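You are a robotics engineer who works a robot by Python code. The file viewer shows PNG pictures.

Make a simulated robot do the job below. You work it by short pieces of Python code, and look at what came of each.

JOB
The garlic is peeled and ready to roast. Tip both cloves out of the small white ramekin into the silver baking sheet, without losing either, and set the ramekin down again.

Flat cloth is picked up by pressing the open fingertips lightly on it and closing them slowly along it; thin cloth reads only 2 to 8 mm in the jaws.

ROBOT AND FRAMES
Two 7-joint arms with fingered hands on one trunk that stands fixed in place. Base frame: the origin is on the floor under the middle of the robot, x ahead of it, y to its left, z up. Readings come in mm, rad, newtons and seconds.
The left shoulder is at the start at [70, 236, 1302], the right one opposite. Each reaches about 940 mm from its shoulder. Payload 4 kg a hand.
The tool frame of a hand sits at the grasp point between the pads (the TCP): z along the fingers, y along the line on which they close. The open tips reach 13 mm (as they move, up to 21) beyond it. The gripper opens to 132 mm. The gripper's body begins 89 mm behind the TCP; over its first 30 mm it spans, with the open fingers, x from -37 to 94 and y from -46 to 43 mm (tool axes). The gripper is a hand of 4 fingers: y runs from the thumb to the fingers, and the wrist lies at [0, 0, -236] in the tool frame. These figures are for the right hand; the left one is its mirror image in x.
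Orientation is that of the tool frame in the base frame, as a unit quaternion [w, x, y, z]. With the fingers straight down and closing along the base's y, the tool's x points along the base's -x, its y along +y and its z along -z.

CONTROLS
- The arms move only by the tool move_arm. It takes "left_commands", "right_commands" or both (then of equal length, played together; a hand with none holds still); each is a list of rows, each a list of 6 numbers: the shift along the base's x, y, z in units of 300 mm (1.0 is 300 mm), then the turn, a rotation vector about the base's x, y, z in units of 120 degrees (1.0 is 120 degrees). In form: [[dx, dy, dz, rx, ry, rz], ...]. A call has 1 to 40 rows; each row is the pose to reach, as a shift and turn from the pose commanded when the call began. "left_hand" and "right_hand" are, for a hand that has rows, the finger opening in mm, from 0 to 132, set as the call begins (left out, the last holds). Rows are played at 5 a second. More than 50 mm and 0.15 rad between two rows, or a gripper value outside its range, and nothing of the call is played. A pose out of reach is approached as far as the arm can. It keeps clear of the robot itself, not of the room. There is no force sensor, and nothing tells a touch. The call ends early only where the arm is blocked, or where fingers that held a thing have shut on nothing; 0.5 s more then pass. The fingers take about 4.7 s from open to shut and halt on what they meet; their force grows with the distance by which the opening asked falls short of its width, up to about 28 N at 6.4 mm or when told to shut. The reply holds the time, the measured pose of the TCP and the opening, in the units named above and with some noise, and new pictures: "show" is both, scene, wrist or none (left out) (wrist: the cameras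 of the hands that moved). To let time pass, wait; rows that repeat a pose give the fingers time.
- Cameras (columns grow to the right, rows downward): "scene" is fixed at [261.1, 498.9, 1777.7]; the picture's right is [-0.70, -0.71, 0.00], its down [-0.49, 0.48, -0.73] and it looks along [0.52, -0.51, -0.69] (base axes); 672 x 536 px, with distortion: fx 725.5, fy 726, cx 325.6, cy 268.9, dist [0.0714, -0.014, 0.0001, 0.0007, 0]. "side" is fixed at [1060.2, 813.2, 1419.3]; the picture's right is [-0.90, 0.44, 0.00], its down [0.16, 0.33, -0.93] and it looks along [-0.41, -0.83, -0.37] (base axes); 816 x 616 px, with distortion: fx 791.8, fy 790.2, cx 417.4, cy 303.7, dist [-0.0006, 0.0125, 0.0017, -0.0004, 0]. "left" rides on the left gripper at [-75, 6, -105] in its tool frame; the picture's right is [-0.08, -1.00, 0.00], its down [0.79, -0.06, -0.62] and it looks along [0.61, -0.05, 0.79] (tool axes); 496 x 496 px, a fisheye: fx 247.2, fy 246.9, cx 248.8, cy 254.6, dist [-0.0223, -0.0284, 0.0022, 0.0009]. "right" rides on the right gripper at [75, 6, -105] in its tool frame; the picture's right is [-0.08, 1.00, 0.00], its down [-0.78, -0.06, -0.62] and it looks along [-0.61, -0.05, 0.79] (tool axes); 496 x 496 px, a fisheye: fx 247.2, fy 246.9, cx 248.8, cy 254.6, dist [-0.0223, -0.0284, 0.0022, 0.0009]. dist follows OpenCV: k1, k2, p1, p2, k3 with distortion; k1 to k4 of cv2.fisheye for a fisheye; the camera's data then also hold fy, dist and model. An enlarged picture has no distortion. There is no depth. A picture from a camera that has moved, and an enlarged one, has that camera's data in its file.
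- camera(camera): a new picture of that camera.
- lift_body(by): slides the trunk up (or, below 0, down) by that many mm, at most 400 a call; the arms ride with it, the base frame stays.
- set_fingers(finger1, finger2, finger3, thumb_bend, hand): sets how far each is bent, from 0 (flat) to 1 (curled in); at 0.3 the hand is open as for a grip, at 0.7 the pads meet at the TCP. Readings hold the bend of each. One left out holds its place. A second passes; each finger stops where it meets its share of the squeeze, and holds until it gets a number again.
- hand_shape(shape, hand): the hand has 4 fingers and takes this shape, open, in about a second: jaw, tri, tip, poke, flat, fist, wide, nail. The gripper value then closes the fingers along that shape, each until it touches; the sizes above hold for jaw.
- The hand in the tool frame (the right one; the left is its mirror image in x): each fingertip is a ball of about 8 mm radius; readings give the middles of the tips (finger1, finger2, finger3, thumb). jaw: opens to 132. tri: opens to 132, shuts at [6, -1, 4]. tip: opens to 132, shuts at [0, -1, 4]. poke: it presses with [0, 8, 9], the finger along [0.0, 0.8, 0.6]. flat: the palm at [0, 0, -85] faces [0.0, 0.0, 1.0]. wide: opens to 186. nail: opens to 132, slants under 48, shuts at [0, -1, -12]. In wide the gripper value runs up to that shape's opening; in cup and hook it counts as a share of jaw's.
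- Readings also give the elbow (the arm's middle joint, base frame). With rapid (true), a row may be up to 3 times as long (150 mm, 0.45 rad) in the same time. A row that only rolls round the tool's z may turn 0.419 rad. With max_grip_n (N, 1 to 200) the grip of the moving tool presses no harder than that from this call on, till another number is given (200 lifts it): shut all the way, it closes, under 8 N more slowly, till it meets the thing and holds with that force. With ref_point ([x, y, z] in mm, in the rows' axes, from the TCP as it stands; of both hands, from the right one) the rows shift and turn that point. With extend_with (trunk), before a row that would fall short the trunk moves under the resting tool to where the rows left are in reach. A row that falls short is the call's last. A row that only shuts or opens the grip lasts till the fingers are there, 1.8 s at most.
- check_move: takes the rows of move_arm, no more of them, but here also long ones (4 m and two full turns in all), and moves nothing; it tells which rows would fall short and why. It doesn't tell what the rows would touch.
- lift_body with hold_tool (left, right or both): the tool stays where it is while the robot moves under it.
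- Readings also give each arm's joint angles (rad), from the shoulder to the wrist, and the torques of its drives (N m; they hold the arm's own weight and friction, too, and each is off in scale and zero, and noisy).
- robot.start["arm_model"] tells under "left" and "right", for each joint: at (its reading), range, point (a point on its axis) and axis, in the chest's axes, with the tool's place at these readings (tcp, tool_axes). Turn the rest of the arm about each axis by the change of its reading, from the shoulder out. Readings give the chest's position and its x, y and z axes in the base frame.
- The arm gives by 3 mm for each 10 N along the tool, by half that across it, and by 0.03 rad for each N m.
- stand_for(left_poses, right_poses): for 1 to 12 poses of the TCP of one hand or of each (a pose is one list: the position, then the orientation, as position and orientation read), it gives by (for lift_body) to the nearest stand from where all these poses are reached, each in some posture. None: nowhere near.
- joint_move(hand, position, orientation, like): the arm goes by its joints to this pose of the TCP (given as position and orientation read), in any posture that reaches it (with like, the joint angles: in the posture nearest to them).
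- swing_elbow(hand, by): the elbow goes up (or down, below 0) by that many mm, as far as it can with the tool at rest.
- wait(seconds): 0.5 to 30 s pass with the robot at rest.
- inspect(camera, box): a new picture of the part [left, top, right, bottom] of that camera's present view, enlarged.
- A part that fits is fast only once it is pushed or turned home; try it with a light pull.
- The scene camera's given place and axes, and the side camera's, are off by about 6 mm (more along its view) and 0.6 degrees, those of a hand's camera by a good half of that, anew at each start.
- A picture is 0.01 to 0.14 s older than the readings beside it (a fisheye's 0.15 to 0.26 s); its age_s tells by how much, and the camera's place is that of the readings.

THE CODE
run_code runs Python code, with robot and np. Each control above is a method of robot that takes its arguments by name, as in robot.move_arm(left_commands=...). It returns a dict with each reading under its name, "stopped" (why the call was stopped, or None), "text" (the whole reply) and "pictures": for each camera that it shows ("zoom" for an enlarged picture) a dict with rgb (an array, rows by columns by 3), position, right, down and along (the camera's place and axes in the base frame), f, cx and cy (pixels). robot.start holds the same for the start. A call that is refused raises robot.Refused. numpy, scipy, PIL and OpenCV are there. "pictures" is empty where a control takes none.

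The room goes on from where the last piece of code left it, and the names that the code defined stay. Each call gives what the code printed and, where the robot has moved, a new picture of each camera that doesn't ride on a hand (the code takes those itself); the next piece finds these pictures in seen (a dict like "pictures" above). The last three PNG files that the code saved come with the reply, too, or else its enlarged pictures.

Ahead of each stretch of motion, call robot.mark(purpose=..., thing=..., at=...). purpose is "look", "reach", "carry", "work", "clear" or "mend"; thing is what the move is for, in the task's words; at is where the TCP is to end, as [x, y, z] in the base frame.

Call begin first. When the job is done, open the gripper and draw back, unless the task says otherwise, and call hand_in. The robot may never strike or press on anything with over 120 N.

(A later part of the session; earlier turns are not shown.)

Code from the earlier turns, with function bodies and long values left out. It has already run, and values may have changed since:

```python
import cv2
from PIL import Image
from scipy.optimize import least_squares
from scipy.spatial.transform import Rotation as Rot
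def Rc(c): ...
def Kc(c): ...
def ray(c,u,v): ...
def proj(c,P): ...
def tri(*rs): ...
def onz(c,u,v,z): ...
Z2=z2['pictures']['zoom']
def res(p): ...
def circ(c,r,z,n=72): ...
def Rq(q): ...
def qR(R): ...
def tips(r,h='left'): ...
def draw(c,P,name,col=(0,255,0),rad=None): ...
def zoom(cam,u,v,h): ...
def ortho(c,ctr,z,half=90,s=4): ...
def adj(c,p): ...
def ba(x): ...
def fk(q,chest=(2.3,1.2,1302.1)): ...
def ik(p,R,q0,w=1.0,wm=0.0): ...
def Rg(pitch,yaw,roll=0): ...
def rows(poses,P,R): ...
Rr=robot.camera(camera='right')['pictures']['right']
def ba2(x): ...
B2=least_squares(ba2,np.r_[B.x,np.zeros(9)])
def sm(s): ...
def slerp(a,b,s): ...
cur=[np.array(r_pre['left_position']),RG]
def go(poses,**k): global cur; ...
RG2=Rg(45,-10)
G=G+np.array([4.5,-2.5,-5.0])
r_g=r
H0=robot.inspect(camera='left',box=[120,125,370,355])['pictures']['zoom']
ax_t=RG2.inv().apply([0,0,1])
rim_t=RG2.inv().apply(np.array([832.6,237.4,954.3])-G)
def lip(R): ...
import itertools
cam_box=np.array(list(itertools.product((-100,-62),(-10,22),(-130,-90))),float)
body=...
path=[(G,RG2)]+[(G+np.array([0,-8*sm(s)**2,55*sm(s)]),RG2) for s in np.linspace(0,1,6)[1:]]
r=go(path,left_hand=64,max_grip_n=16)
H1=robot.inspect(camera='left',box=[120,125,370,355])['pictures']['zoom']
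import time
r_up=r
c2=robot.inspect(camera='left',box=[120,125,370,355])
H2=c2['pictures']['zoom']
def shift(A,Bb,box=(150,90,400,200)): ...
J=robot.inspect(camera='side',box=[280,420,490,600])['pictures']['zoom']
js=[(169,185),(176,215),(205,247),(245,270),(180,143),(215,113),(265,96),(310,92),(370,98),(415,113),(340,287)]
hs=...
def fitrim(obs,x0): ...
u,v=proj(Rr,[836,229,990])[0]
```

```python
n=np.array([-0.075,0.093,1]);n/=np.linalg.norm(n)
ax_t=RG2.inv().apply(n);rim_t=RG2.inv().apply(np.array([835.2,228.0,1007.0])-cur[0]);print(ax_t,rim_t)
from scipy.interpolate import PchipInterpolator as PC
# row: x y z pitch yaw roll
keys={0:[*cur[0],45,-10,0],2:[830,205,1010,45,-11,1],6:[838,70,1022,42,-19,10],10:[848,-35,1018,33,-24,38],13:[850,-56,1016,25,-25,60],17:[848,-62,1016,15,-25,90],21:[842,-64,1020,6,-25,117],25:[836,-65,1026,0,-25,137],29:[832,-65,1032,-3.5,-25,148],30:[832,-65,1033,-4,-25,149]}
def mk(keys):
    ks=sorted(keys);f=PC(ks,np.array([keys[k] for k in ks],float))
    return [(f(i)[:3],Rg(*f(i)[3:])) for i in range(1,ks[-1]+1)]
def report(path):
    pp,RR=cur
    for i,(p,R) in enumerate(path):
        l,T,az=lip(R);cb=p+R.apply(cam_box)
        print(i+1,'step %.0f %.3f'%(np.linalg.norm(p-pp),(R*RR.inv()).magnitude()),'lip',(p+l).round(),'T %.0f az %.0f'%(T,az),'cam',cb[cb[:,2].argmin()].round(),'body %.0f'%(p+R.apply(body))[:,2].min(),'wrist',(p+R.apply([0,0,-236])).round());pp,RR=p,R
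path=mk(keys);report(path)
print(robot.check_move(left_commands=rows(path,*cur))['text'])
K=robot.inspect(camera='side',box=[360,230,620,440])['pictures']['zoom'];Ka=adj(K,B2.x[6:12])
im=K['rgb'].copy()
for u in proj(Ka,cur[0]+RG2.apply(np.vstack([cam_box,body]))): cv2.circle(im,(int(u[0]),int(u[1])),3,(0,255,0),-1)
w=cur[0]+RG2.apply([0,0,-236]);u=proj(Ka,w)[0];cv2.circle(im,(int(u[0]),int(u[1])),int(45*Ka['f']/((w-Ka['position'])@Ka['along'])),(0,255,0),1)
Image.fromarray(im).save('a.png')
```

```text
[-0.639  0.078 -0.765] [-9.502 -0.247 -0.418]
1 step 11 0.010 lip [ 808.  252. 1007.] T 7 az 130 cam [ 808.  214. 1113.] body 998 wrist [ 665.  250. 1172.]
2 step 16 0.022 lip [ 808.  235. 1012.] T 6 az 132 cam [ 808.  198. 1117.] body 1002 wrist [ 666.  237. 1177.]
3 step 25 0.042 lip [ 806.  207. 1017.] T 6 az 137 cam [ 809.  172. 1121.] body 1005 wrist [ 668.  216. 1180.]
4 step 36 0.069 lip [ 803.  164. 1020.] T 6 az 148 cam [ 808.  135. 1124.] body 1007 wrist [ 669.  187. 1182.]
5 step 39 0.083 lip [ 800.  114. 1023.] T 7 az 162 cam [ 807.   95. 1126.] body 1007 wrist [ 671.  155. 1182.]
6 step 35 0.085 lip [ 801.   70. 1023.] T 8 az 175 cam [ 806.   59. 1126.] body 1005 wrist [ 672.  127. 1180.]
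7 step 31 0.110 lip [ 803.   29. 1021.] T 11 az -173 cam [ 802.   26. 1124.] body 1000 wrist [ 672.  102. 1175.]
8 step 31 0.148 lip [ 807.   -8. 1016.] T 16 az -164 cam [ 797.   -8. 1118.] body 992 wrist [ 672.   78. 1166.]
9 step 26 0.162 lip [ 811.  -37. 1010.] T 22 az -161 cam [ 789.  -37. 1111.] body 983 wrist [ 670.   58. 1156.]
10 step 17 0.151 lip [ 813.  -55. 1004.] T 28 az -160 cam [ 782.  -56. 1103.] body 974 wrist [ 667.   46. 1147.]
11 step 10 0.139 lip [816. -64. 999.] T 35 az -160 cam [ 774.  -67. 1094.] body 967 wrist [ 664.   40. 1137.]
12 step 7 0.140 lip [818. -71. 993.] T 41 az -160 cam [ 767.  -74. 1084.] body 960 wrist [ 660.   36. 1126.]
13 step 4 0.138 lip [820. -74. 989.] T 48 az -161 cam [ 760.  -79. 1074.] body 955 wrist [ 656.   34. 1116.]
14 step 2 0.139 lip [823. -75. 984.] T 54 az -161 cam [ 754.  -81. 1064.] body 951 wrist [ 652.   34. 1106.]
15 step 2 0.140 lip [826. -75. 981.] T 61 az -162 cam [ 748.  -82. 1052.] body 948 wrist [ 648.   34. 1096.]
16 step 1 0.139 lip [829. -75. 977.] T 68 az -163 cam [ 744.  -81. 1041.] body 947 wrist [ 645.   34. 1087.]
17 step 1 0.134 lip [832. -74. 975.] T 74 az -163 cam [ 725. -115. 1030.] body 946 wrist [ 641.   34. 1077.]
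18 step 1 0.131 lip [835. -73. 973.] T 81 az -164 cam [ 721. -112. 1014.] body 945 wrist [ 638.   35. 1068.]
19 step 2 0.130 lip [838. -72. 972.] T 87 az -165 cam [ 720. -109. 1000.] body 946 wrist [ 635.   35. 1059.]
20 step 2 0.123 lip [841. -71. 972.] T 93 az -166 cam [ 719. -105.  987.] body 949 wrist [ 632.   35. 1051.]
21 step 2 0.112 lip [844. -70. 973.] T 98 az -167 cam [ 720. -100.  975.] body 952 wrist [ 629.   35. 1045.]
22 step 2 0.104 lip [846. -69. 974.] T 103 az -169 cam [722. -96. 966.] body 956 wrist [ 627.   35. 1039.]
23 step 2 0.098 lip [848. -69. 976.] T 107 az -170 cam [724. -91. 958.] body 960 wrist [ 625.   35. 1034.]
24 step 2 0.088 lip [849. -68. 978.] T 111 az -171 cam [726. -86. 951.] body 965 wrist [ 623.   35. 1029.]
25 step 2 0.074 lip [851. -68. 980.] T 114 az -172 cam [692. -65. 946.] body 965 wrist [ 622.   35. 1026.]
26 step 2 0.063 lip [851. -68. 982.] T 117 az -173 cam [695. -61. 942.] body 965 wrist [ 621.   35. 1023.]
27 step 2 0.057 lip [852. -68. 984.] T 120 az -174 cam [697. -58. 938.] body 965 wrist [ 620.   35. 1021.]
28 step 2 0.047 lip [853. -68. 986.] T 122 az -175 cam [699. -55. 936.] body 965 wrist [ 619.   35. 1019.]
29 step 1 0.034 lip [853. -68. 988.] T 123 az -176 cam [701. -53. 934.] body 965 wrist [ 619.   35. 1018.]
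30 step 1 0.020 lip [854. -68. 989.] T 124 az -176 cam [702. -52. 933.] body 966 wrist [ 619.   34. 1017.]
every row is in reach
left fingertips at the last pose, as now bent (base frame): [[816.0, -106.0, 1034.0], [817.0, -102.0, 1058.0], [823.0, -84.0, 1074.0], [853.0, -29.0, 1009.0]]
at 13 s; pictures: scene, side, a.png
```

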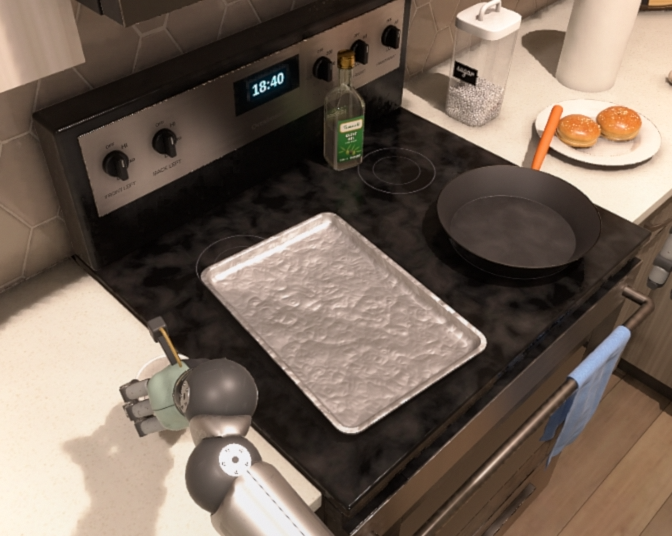

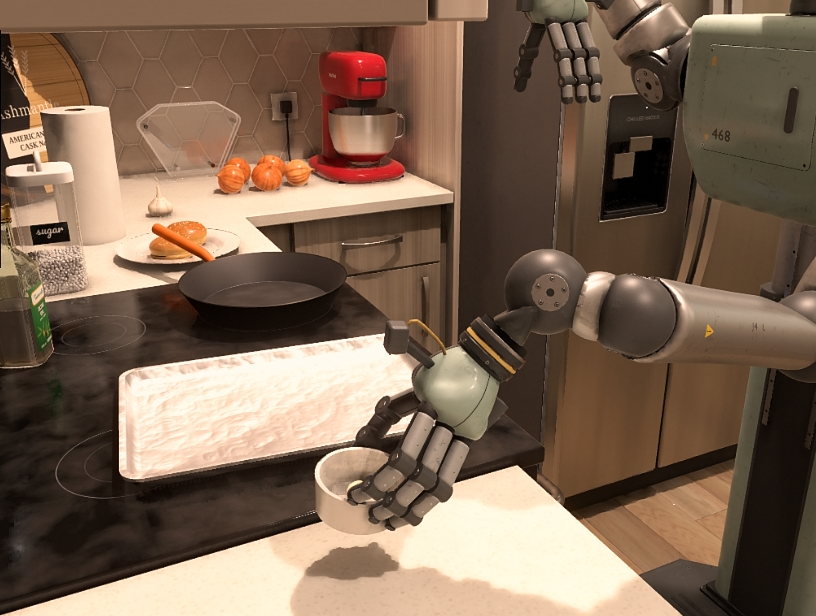

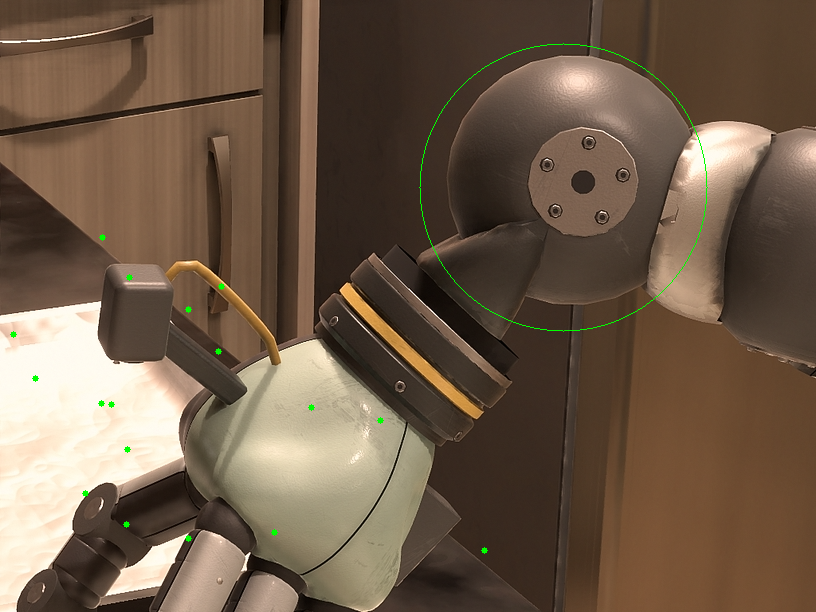

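```python
keys={0:[*cur[0],45,-10,0],2:[830,203,1010,45,-11,1],6:[838,55,1022,42,-19,11],9:[847,-38,1021,36,-24,29],11:[850,-56,1019,33,-25,38]}
path=mk(keys)
robot.mark(purpose='carry',thing='small white ramekin with the garlic cloves',at=[850,-56,1019])
r=go(path)
H3=robot.inspect(camera='left',box=[120,125,370,355])['pictures']['zoom']
Image.fromarray(np.hstack([H1['rgb'],H3['rgb']])).save('a.png')
```

```text
t 16.0 stopped None pos [850.3, -55.7, 1018.4] aim [ 850.  -56. 1019.] rot err [-0.023  0.328 -0.131] gap 71.4
[[-23.1, 38.1, 5.2], [-0.1, 46.5, 5.7], [23.1, 38.1, 4.4], [-0.5, -47.9, 3.6]] [0.965, 0.023, -0.693, 0.974, -0.401, -0.693, 1.655] [369.8, 225.0, 1124.2] [5.4, -1.0, 1303.2]
at 16 s; pictures: scene, side, a.png
```

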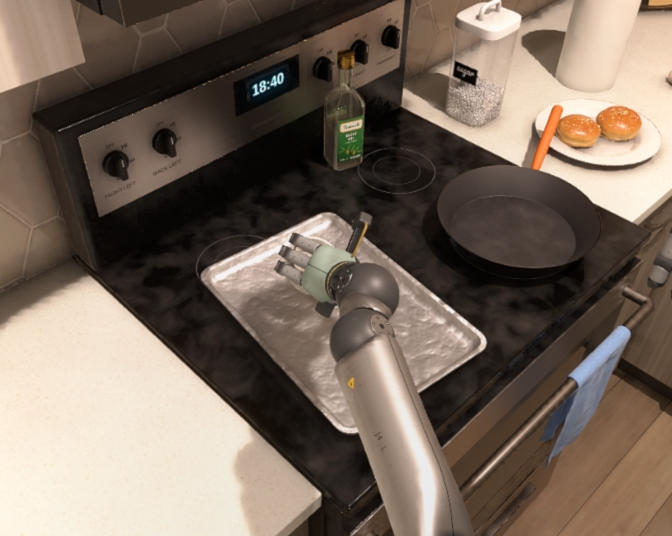

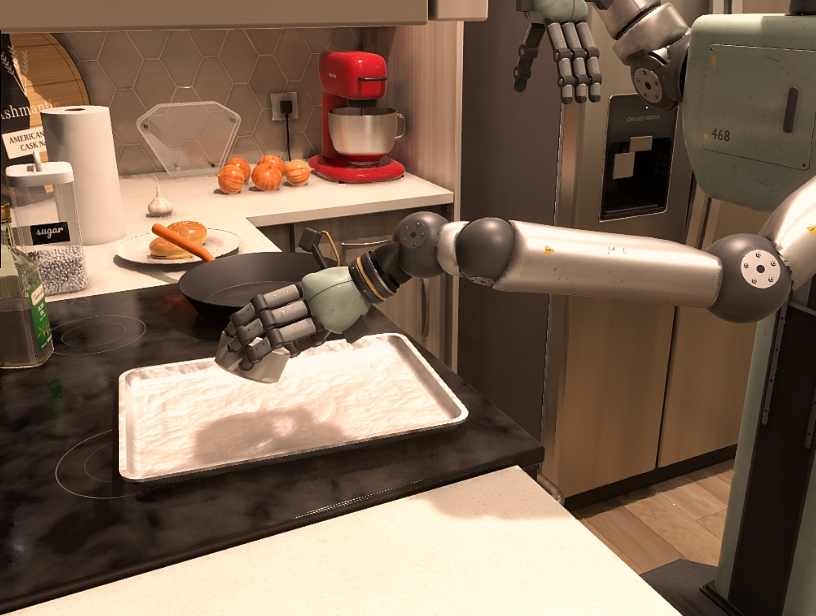

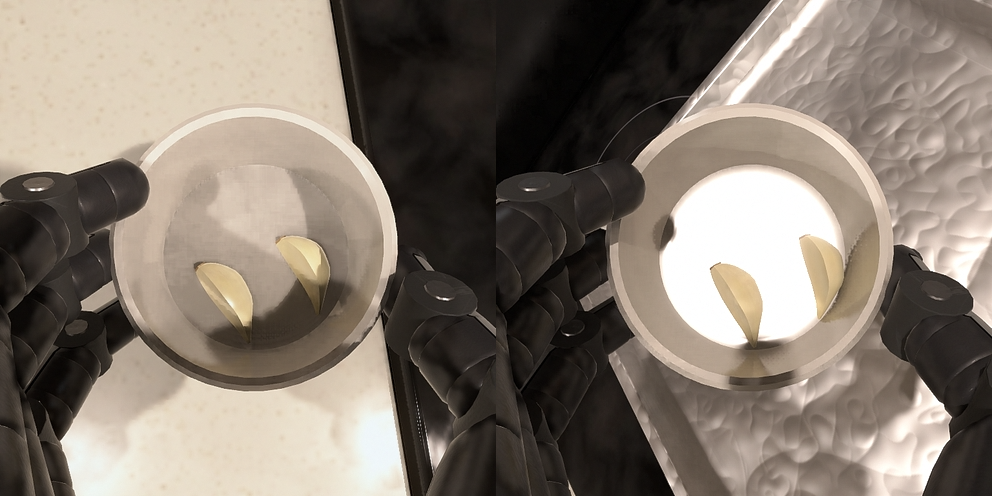

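```python
keys={0:[850,-56,1019,33,-25,38],1:[850,-57,1018.5,31,-25,43],4:[850,-60,1017,23.5,-25,65],8:[847,-62,1017,13.5,-25,95],12:[841,-64,1024,5,-25,121],16:[835,-65,1034,-1,-25,140],19:[832,-65,1039,-3.5,-25,148],20:[832,-65,1040,-4,-25,149]}
path=mk(keys)
print(max((b[1]*a[1].inv()).magnitude() for a,b in zip([cur]+path,path)))
robot.mark(purpose='work',thing='tip the garlic cloves from the ramekin into the silver baking sheet',at=[832,-65,1040])
r=go(path,show='wrist')
Image.fromarray(robot.camera(camera='left')['pictures']['left']['rgb']).resize((992,992),Image.LANCZOS).save('a.png')
Image.fromarray(robot.inspect(camera='side',box=[110,250,480,500])['pictures']['zoom']['rgb']).save('b.png')
```

```text
0.14195110469963385
t 20.4 stopped None pos [832.0, -63.1, 1041.0] aim [ 832.  -65. 1040.] rot err [ 0.003 -0.011  0.06 ] gap 71.4
[[-23.1, 38.1, 5.2], [-0.1, 46.5, 5.7], [23.1, 38.1, 4.4], [-0.3, -48.3, 3.7]] [1.11, 0.178, -1.737, 0.986, 0.621, -0.323, 0.257] [382.9, 268.4, 1142.6] [5.3, -1.0, 1302.7]
at 20 s; pictures: scene, side, a.png, b.png
```

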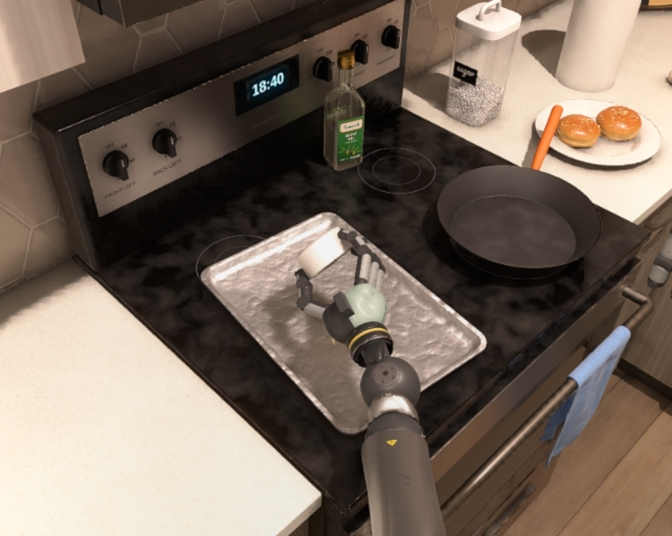

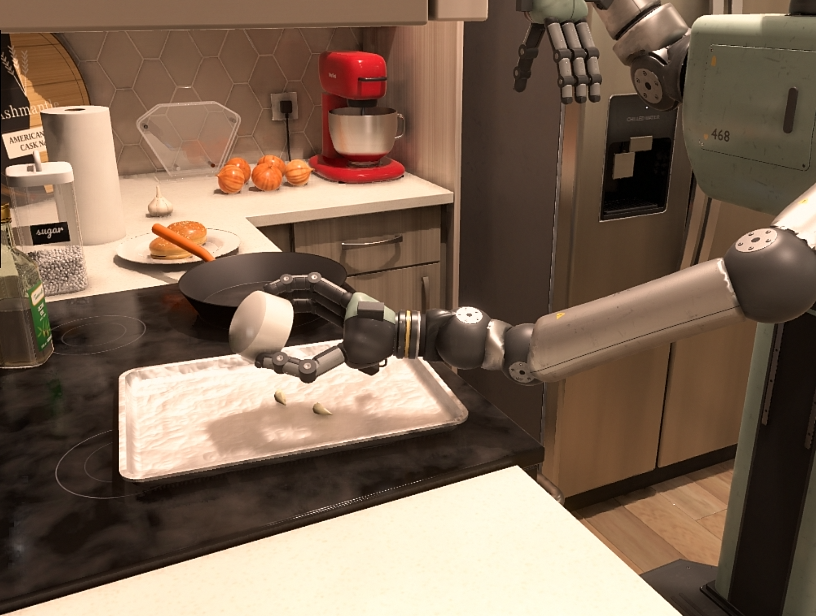

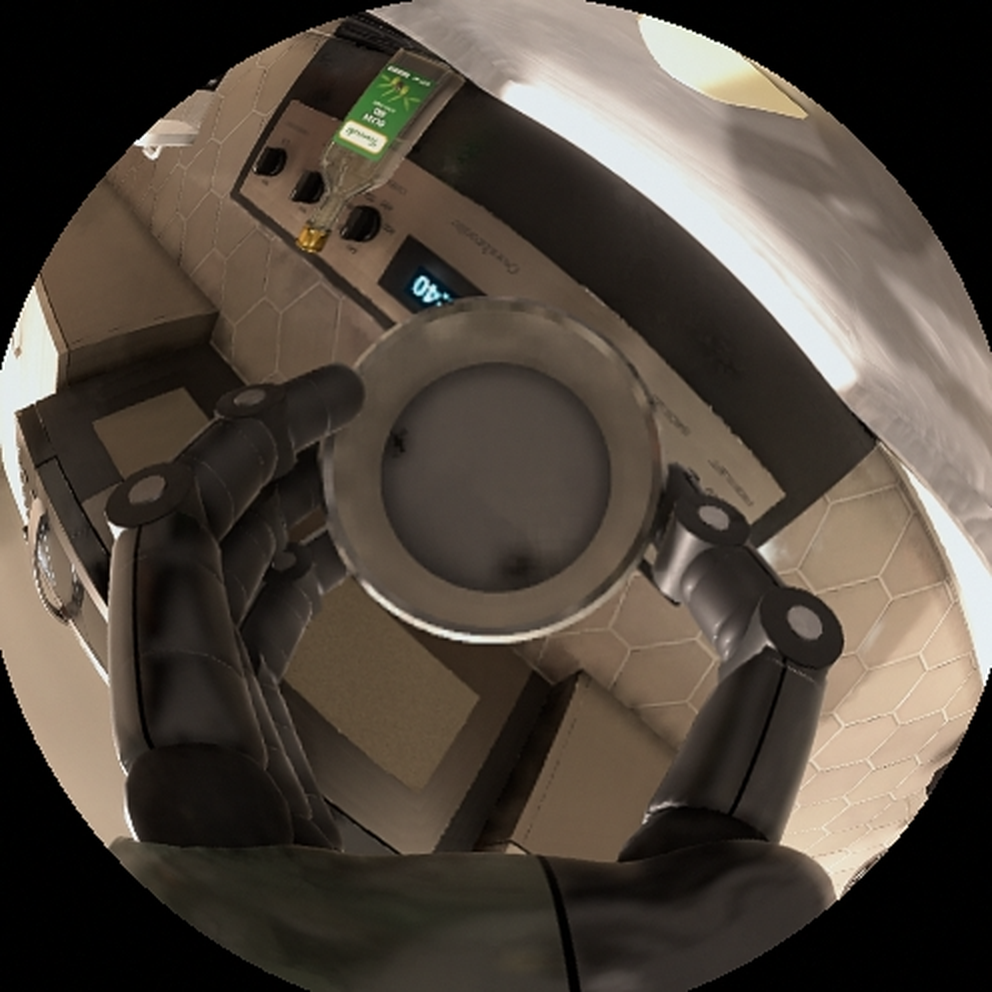

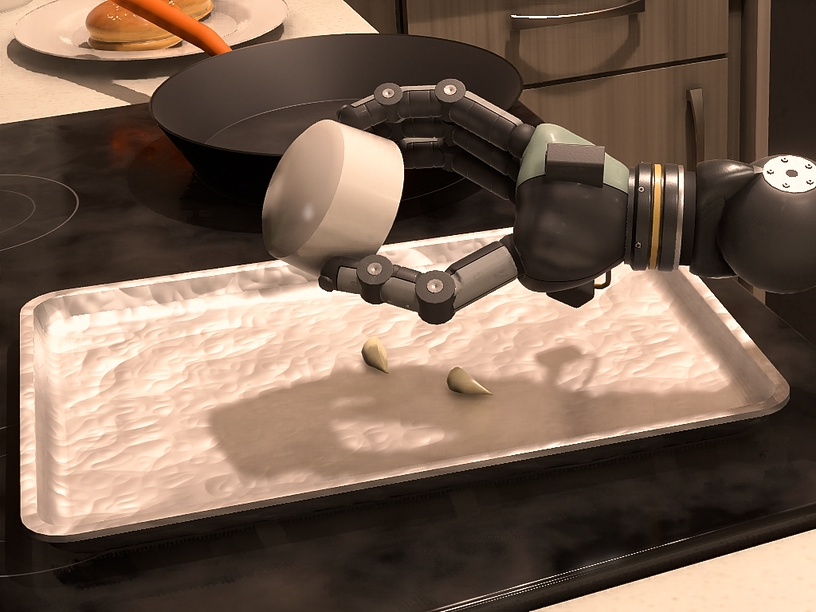

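```python
H4=robot.inspect(camera='left',box=[120,125,370,355])['pictures']['zoom']
v=np.cross(n,[0,0,1]);RP=Rot.from_rotvec(v/np.linalg.norm(v)*np.arccos(n[2]))*RG2
PL=np.array([832.6,237.4,953.8])-RP.apply(rim_t)
e=least_squares(lambda a:(Rg(*a)*RP.inv()).as_rotvec(),[45,-10,0]).x;print(PL,e)
keys={0:[832,-65,1040,-4,-25,149],1:[832,-64,1041,-2.5,-25,144],5:[831,-40,1046,8.5,-22.5,114],10:[830,40,1048,22.5,-17,77],15:[829,160,1036,37,-10,41],19:[PL[0],PL[1]-10,1000,47.5,e[1]-1.5,e[2]+6],21:[PL[0],PL[1],PL[2]+24,*e],23:[PL[0],PL[1],PL[2]+7,*e],25:[PL[0],PL[1],PL[2]+1.2,*e],26:[*PL,*e]}
path=mk(keys);report(path)
ms=max((b[1]*a[1].inv()).magnitude() for a,b in zip([cur]+path,path))
t=robot.check_move(left_commands=rows(path,*cur))['text'];print(ms,t)
Image.fromarray(np.hstack([H1['rgb'],H4['rgb']])).save('a.png')
```

```text
[825.817 239.379 947.428] [49.935 -4.863  6.961]
1 step 1 0.091 lip [851. -67. 996.] T 120 az -174 cam [696. -57. 949.] body 976 wrist [ 618.   36. 1031.]
2 step 3 0.120 lip [847. -64. 996.] T 115 az -172 cam [689. -61. 961.] body 981 wrist [ 618.   38. 1041.]
3 step 6 0.142 lip [841. -59. 997.] T 108 az -169 cam [718. -82. 976.] body 982 wrist [ 616.   41. 1054.]
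4 step 7 0.152 lip [835. -53. 998.] T 101 az -167 cam [712. -84. 993.] body 979 wrist [ 616.   45. 1068.]
5 step 8 0.148 lip [830. -47. 999.] T 94 az -164 cam [ 709.  -84. 1010.] body 977 wrist [ 615.   49. 1081.]
6 step 11 0.142 lip [ 825.  -38. 1001.] T 87 az -162 cam [ 708.  -80. 1027.] body 976 wrist [ 616.   56. 1093.]
7 step 14 0.143 lip [ 820.  -26. 1003.] T 81 az -160 cam [ 709.  -73. 1044.] body 977 wrist [ 616.   66. 1104.]
8 step 17 0.145 lip [ 816.  -11. 1006.] T 74 az -158 cam [ 712.  -62. 1061.] body 978 wrist [ 617.   77. 1116.]
9 step 19 0.145 lip [ 812.    5. 1009.] T 67 az -155 cam [ 729.  -12. 1075.] body 979 wrist [ 619.   90. 1127.]
10 step 19 0.146 lip [ 809.   21. 1013.] T 60 az -153 cam [ 734.    4. 1086.] body 981 wrist [ 621.  104. 1138.]
11 step 22 0.147 lip [ 806.   40. 1016.] T 54 az -150 cam [ 740.   23. 1097.] body 983 wrist [ 625.  119. 1149.]
12 step 25 0.149 lip [ 804.   62. 1018.] T 47 az -148 cam [ 747.   46. 1106.] body 985 wrist [ 628.  137. 1158.]
13 step 26 0.150 lip [ 803.   85. 1020.] T 40 az -145 cam [ 756.   71. 1113.] body 988 wrist [ 633.  157. 1166.]
14 step 25 0.149 lip [ 803.  108. 1021.] T 34 az -142 cam [ 765.   97. 1118.] body 990 wrist [ 638.  176. 1172.]
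15 step 23 0.146 lip [ 803.  128. 1022.] T 28 az -139 cam [ 774.  121. 1122.] body 992 wrist [ 643.  193. 1178.]
16 step 22 0.153 lip [ 803.  147. 1021.] T 21 az -136 cam [ 783.  145. 1124.] body 994 wrist [ 649.  209. 1182.]
17 step 22 0.158 lip [ 803.  166. 1017.] T 15 az -134 cam [ 792.  170. 1121.] body 992 wrist [ 656.  225. 1182.]
18 step 20 0.144 lip [ 804.  182. 1011.] T 9 az -132 cam [ 799.  192. 1115.] body 989 wrist [ 662.  239. 1180.]
19 step 16 0.109 lip [ 804.  194. 1003.] T 5 az -130 cam [ 805.  208. 1106.] body 983 wrist [ 667.  247. 1174.]
20 step 16 0.088 lip [806. 200. 991.] T 2 az -128 cam [ 810.  218. 1093.] body 972 wrist [ 672.  251. 1164.]
21 step 14 0.045 lip [833. 237. 978.] T 0 az 60 cam [ 813.  223. 1079.] body 959 wrist [ 674.  252. 1152.]
22 step 10 0.000 lip [833. 237. 968.] T 0 az 60 cam [ 813.  223. 1069.] body 949 wrist [ 674.  252. 1142.]
23 step 7 0.000 lip [833. 237. 961.] T 0 az 60 cam [ 813.  223. 1062.] body 942 wrist [ 674.  252. 1135.]
24 step 4 0.000 lip [833. 237. 957.] T 0 az 60 cam [ 813.  223. 1059.] body 939 wrist [ 674.  252. 1131.]
25 step 2 0.000 lip [833. 237. 955.] T 0 az 60 cam [ 813.  223. 1056.] body 937 wrist [ 674.  252. 1129.]
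26 step 1 0.000 lip [833. 237. 954.] T 0 az 60 cam [ 813.  223. 1055.] body 935 wrist [ 674.  252. 1128.]
0.15825327272633652 every row is in reach
left fingertips at the last pose, as now bent (base frame): [[851.0, 273.0, 962.0], [836.0, 286.0, 948.0], [817.0, 283.0, 933.0], [818.0, 193.0, 942.0]]
at 20 s; pictures: scene, side, a.png
```

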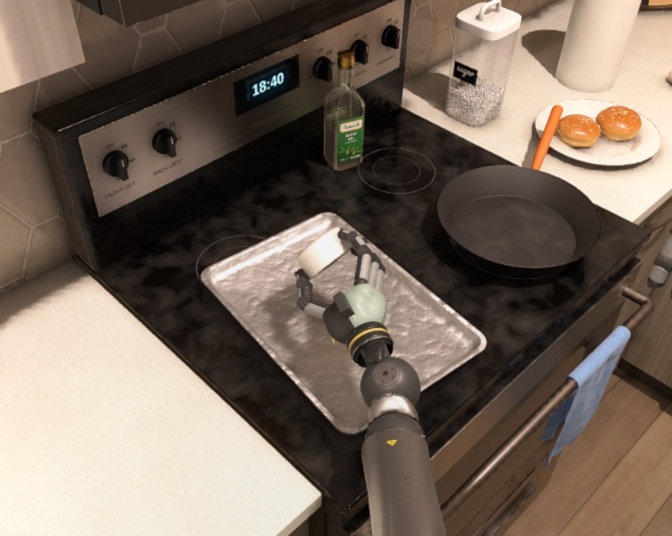

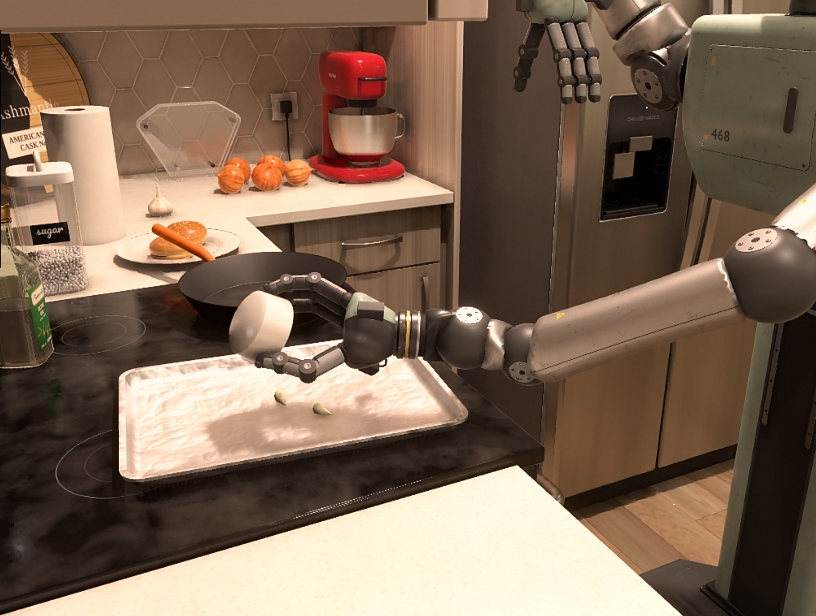

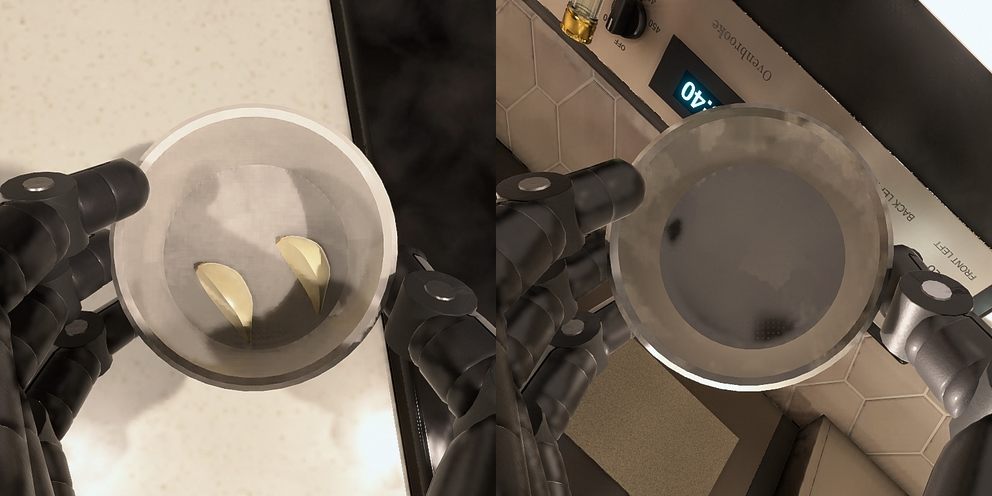

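```python
ks=sorted(keys);f=PC(ks,np.array([keys[k] for k in ks],float))
path=[(f(i)[:3],Rg(*f(i)[3:])) for i in np.linspace(0,26,30)[1:]]
robot.mark(purpose='carry',thing='empty small white ramekin',at=[float(v) for v in PL])
r=go(path);print(r['left_joint torques'],r_g['left_joint torques'],r_up['left_joint torques'])
M=robot.inspect(camera='side',box=[305,480,435,610])['pictures']['zoom']
H5=robot.inspect(camera='left',box=[120,125,370,355])['pictures']['zoom']
Image.fromarray(np.hstack([Z2['rgb'],M['rgb']])).save('a.png')
Image.fromarray(np.hstack([H0['rgb'],H5['rgb']])).save('b.png')
```

```text
t 27.2 stopped None pos [825.0, 240.9, 948.2] aim [825.817 239.379 947.428] rot err [ 0.228 -0.092 -0.07 ] gap 71.1
[[-23.1, 38.1, 5.2], [-0.1, 46.5, 5.7], [23.1, 38.1, 4.4], [-0.2, -48.3, 4.7]] [0.782, 0.253, -0.23, 1.105, -0.635, -1.023, 2.164] [327.9, 313.0, 1085.4] [4.6, -0.2, 1303.2]
[17.14, 2.13, 2.11, 7.32, 0.54, 0.64, 0.01] [15.75, 2.83, 0.95, 7.42, 0.38, 0.93, 0.02] [17.08, 1.46, 1.19, 8.02, 0.5, 1.1, 0.05]
at 27 s; pictures: scene, side, a.png, b.png
```

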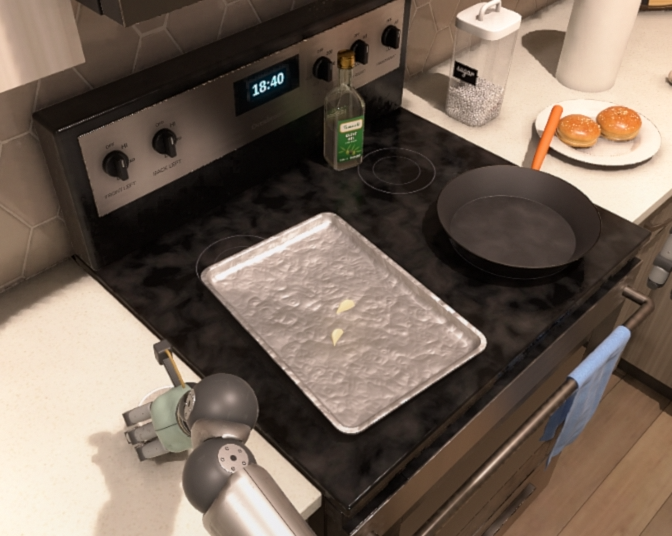

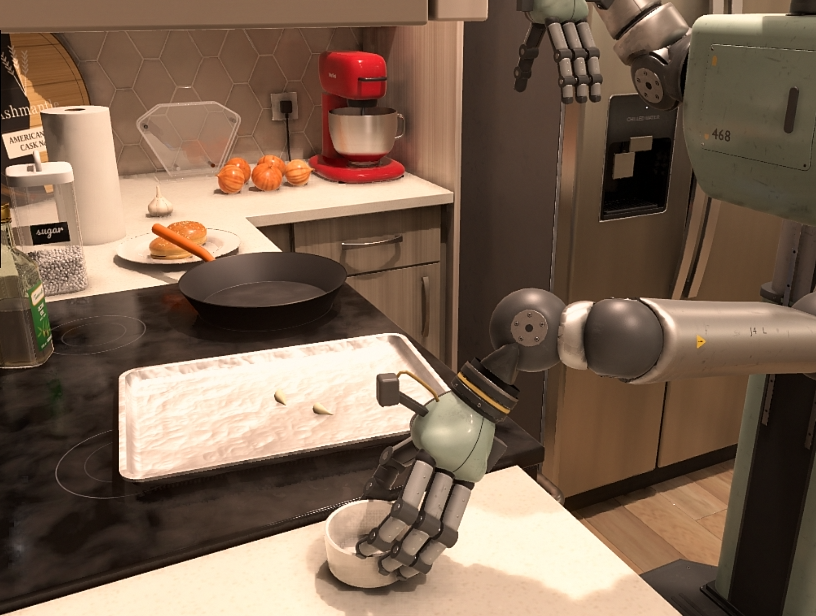

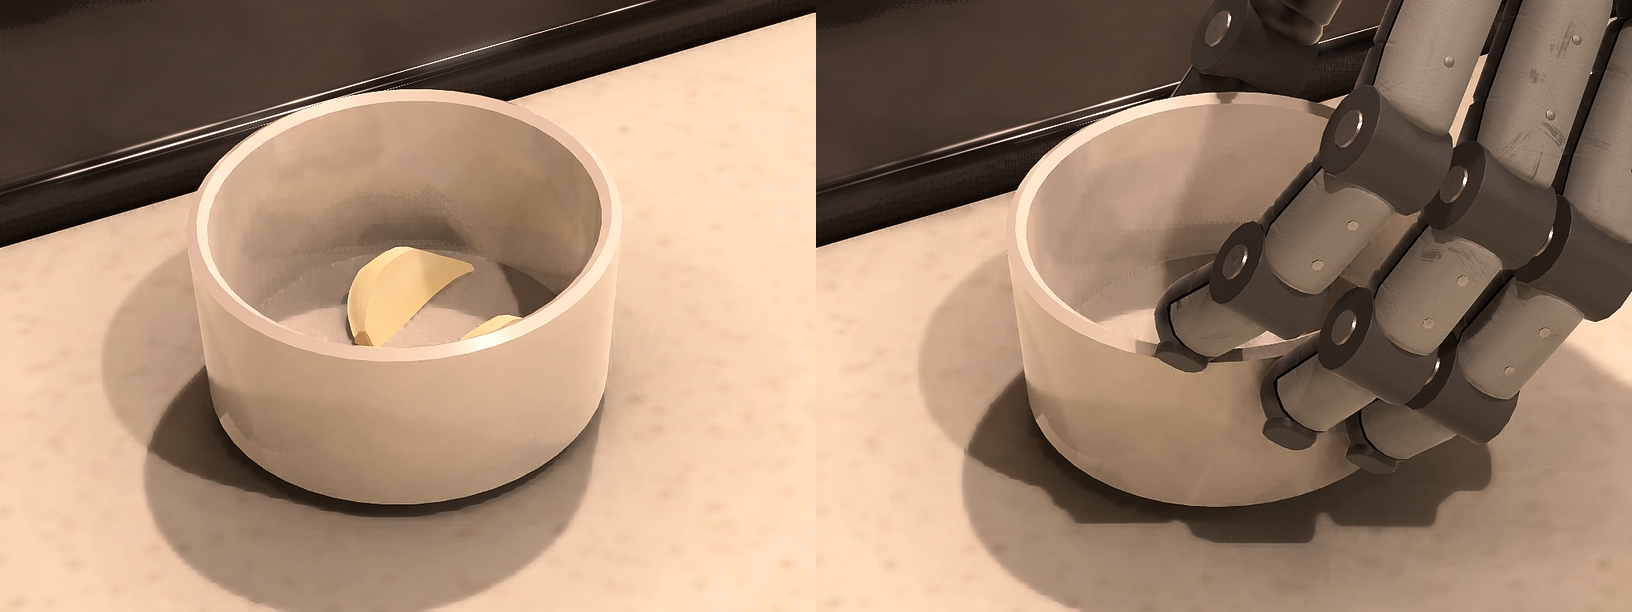

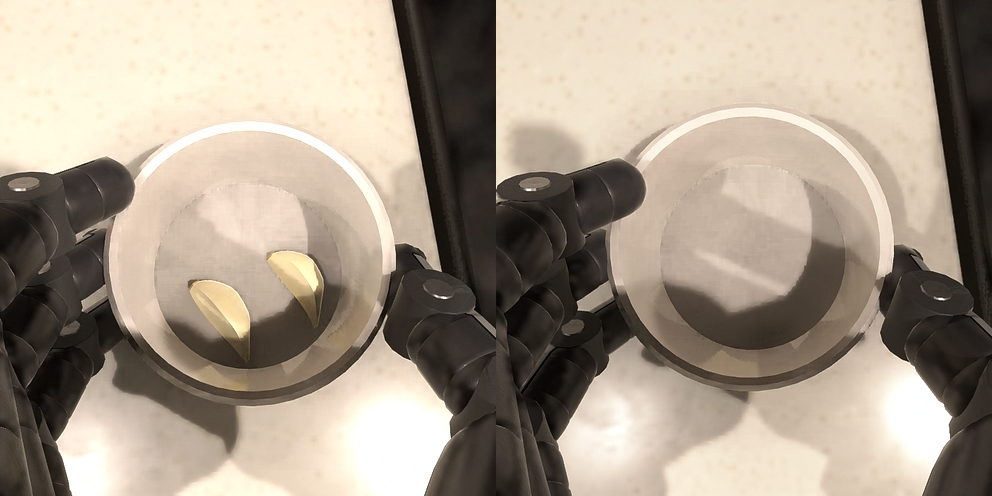

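```python
END=PL-150*RP.apply([0,0,1])+np.array([-10,0,45])
robot.mark(purpose='clear',thing='small white ramekin',at=[float(v) for v in END])
r=go([(PL,RP)]*5,left_hand=104)
if r['left_finger_gap']>96:
    r=go([(PL+(END-PL)*sm(s),RP) for s in np.linspace(0,1,9)[1:]],left_hand=132)
Image.fromarray(robot.inspect(camera='side',box=[305,480,435,610])['pictures']['zoom']['rgb']).save('a.png')
Image.fromarray(robot.inspect(camera='scene',box=[190,200,500,445])['pictures']['zoom']['rgb']).save('b.png')
```

```text
t 29.6 stopped None pos [824.9, 240.6, 948.1] aim [825.817 239.379 947.428] rot err [ 0.228 -0.092 -0.07 ] gap 104.6
[[-23.2, 59.6, 5.1], [-0.1, 60.7, 5.7], [22.4, 59.4, 4.4], [0.1, -61.7, 3.2]] [0.782, 0.253, -0.23, 1.105, -0.635, -1.021, 2.164] [327.9, 313.0, 1085.4] [4.6, -0.3, 1303.2]
t 31.7 stopped None pos [718.0, 247.3, 1106.2] aim [ 719.615  247.563 1107.225] rot err [ 0.082 -0.081 -0.002] gap 131.9
[[-22.6, 74.6, 5.0], [-0.6, 74.5, 5.0], [23.1, 73.7, 4.4], [-0.4, -75.5, 3.7]] [0.794, -0.239, 0.517, 1.681, -1.133, -1.801, 2.002] [334.1, 171.3, 1083.7] [4.4, -0.7, 1303.4]
at 32 s; pictures: scene, side, a.png, b.png
```

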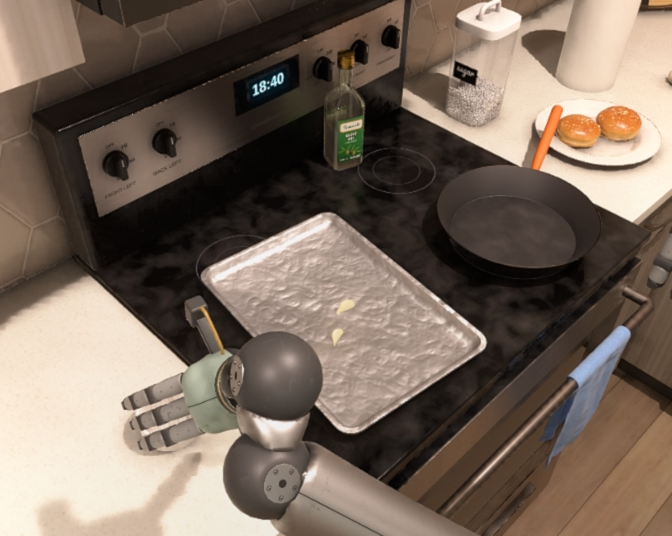

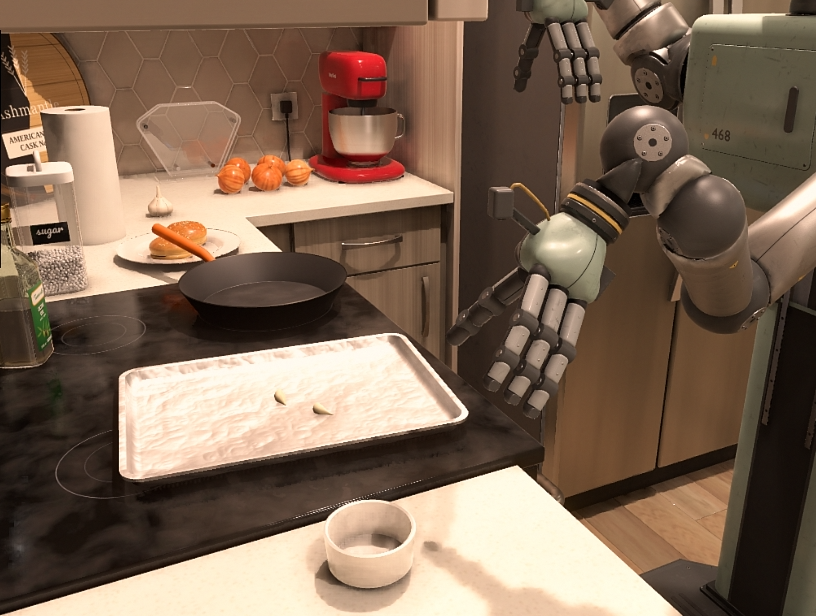

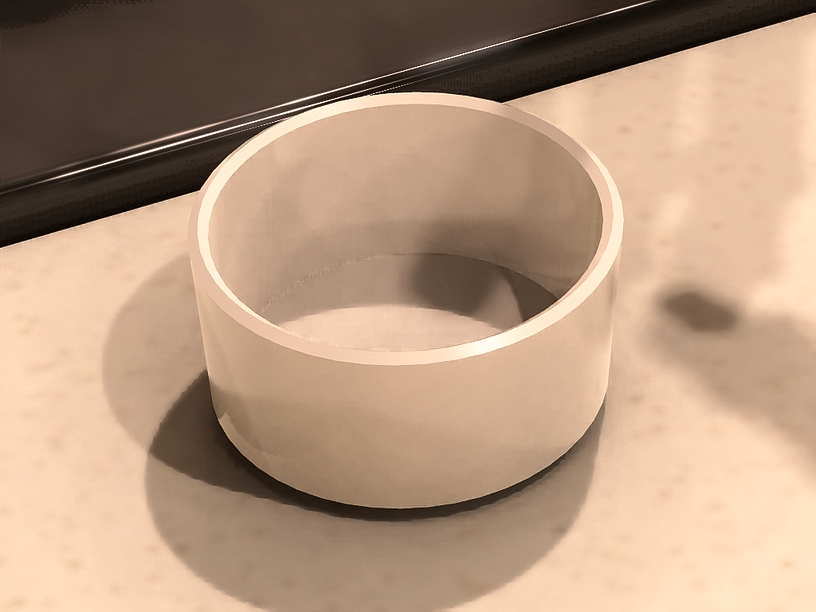

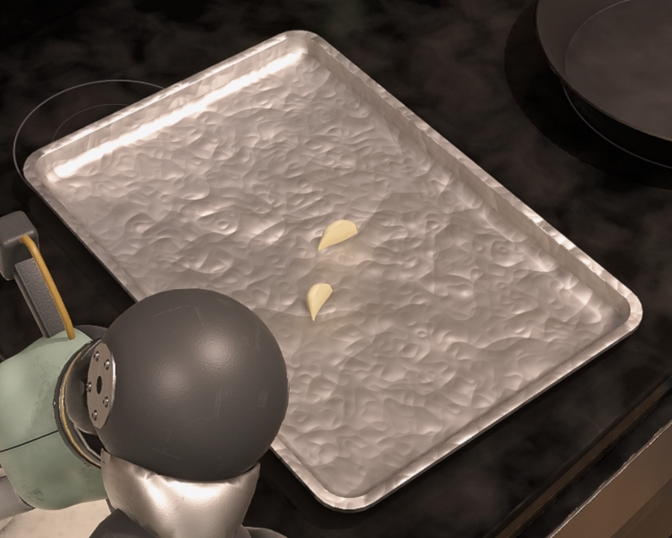

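Request:
hand_in()

```text
Handed in.
```

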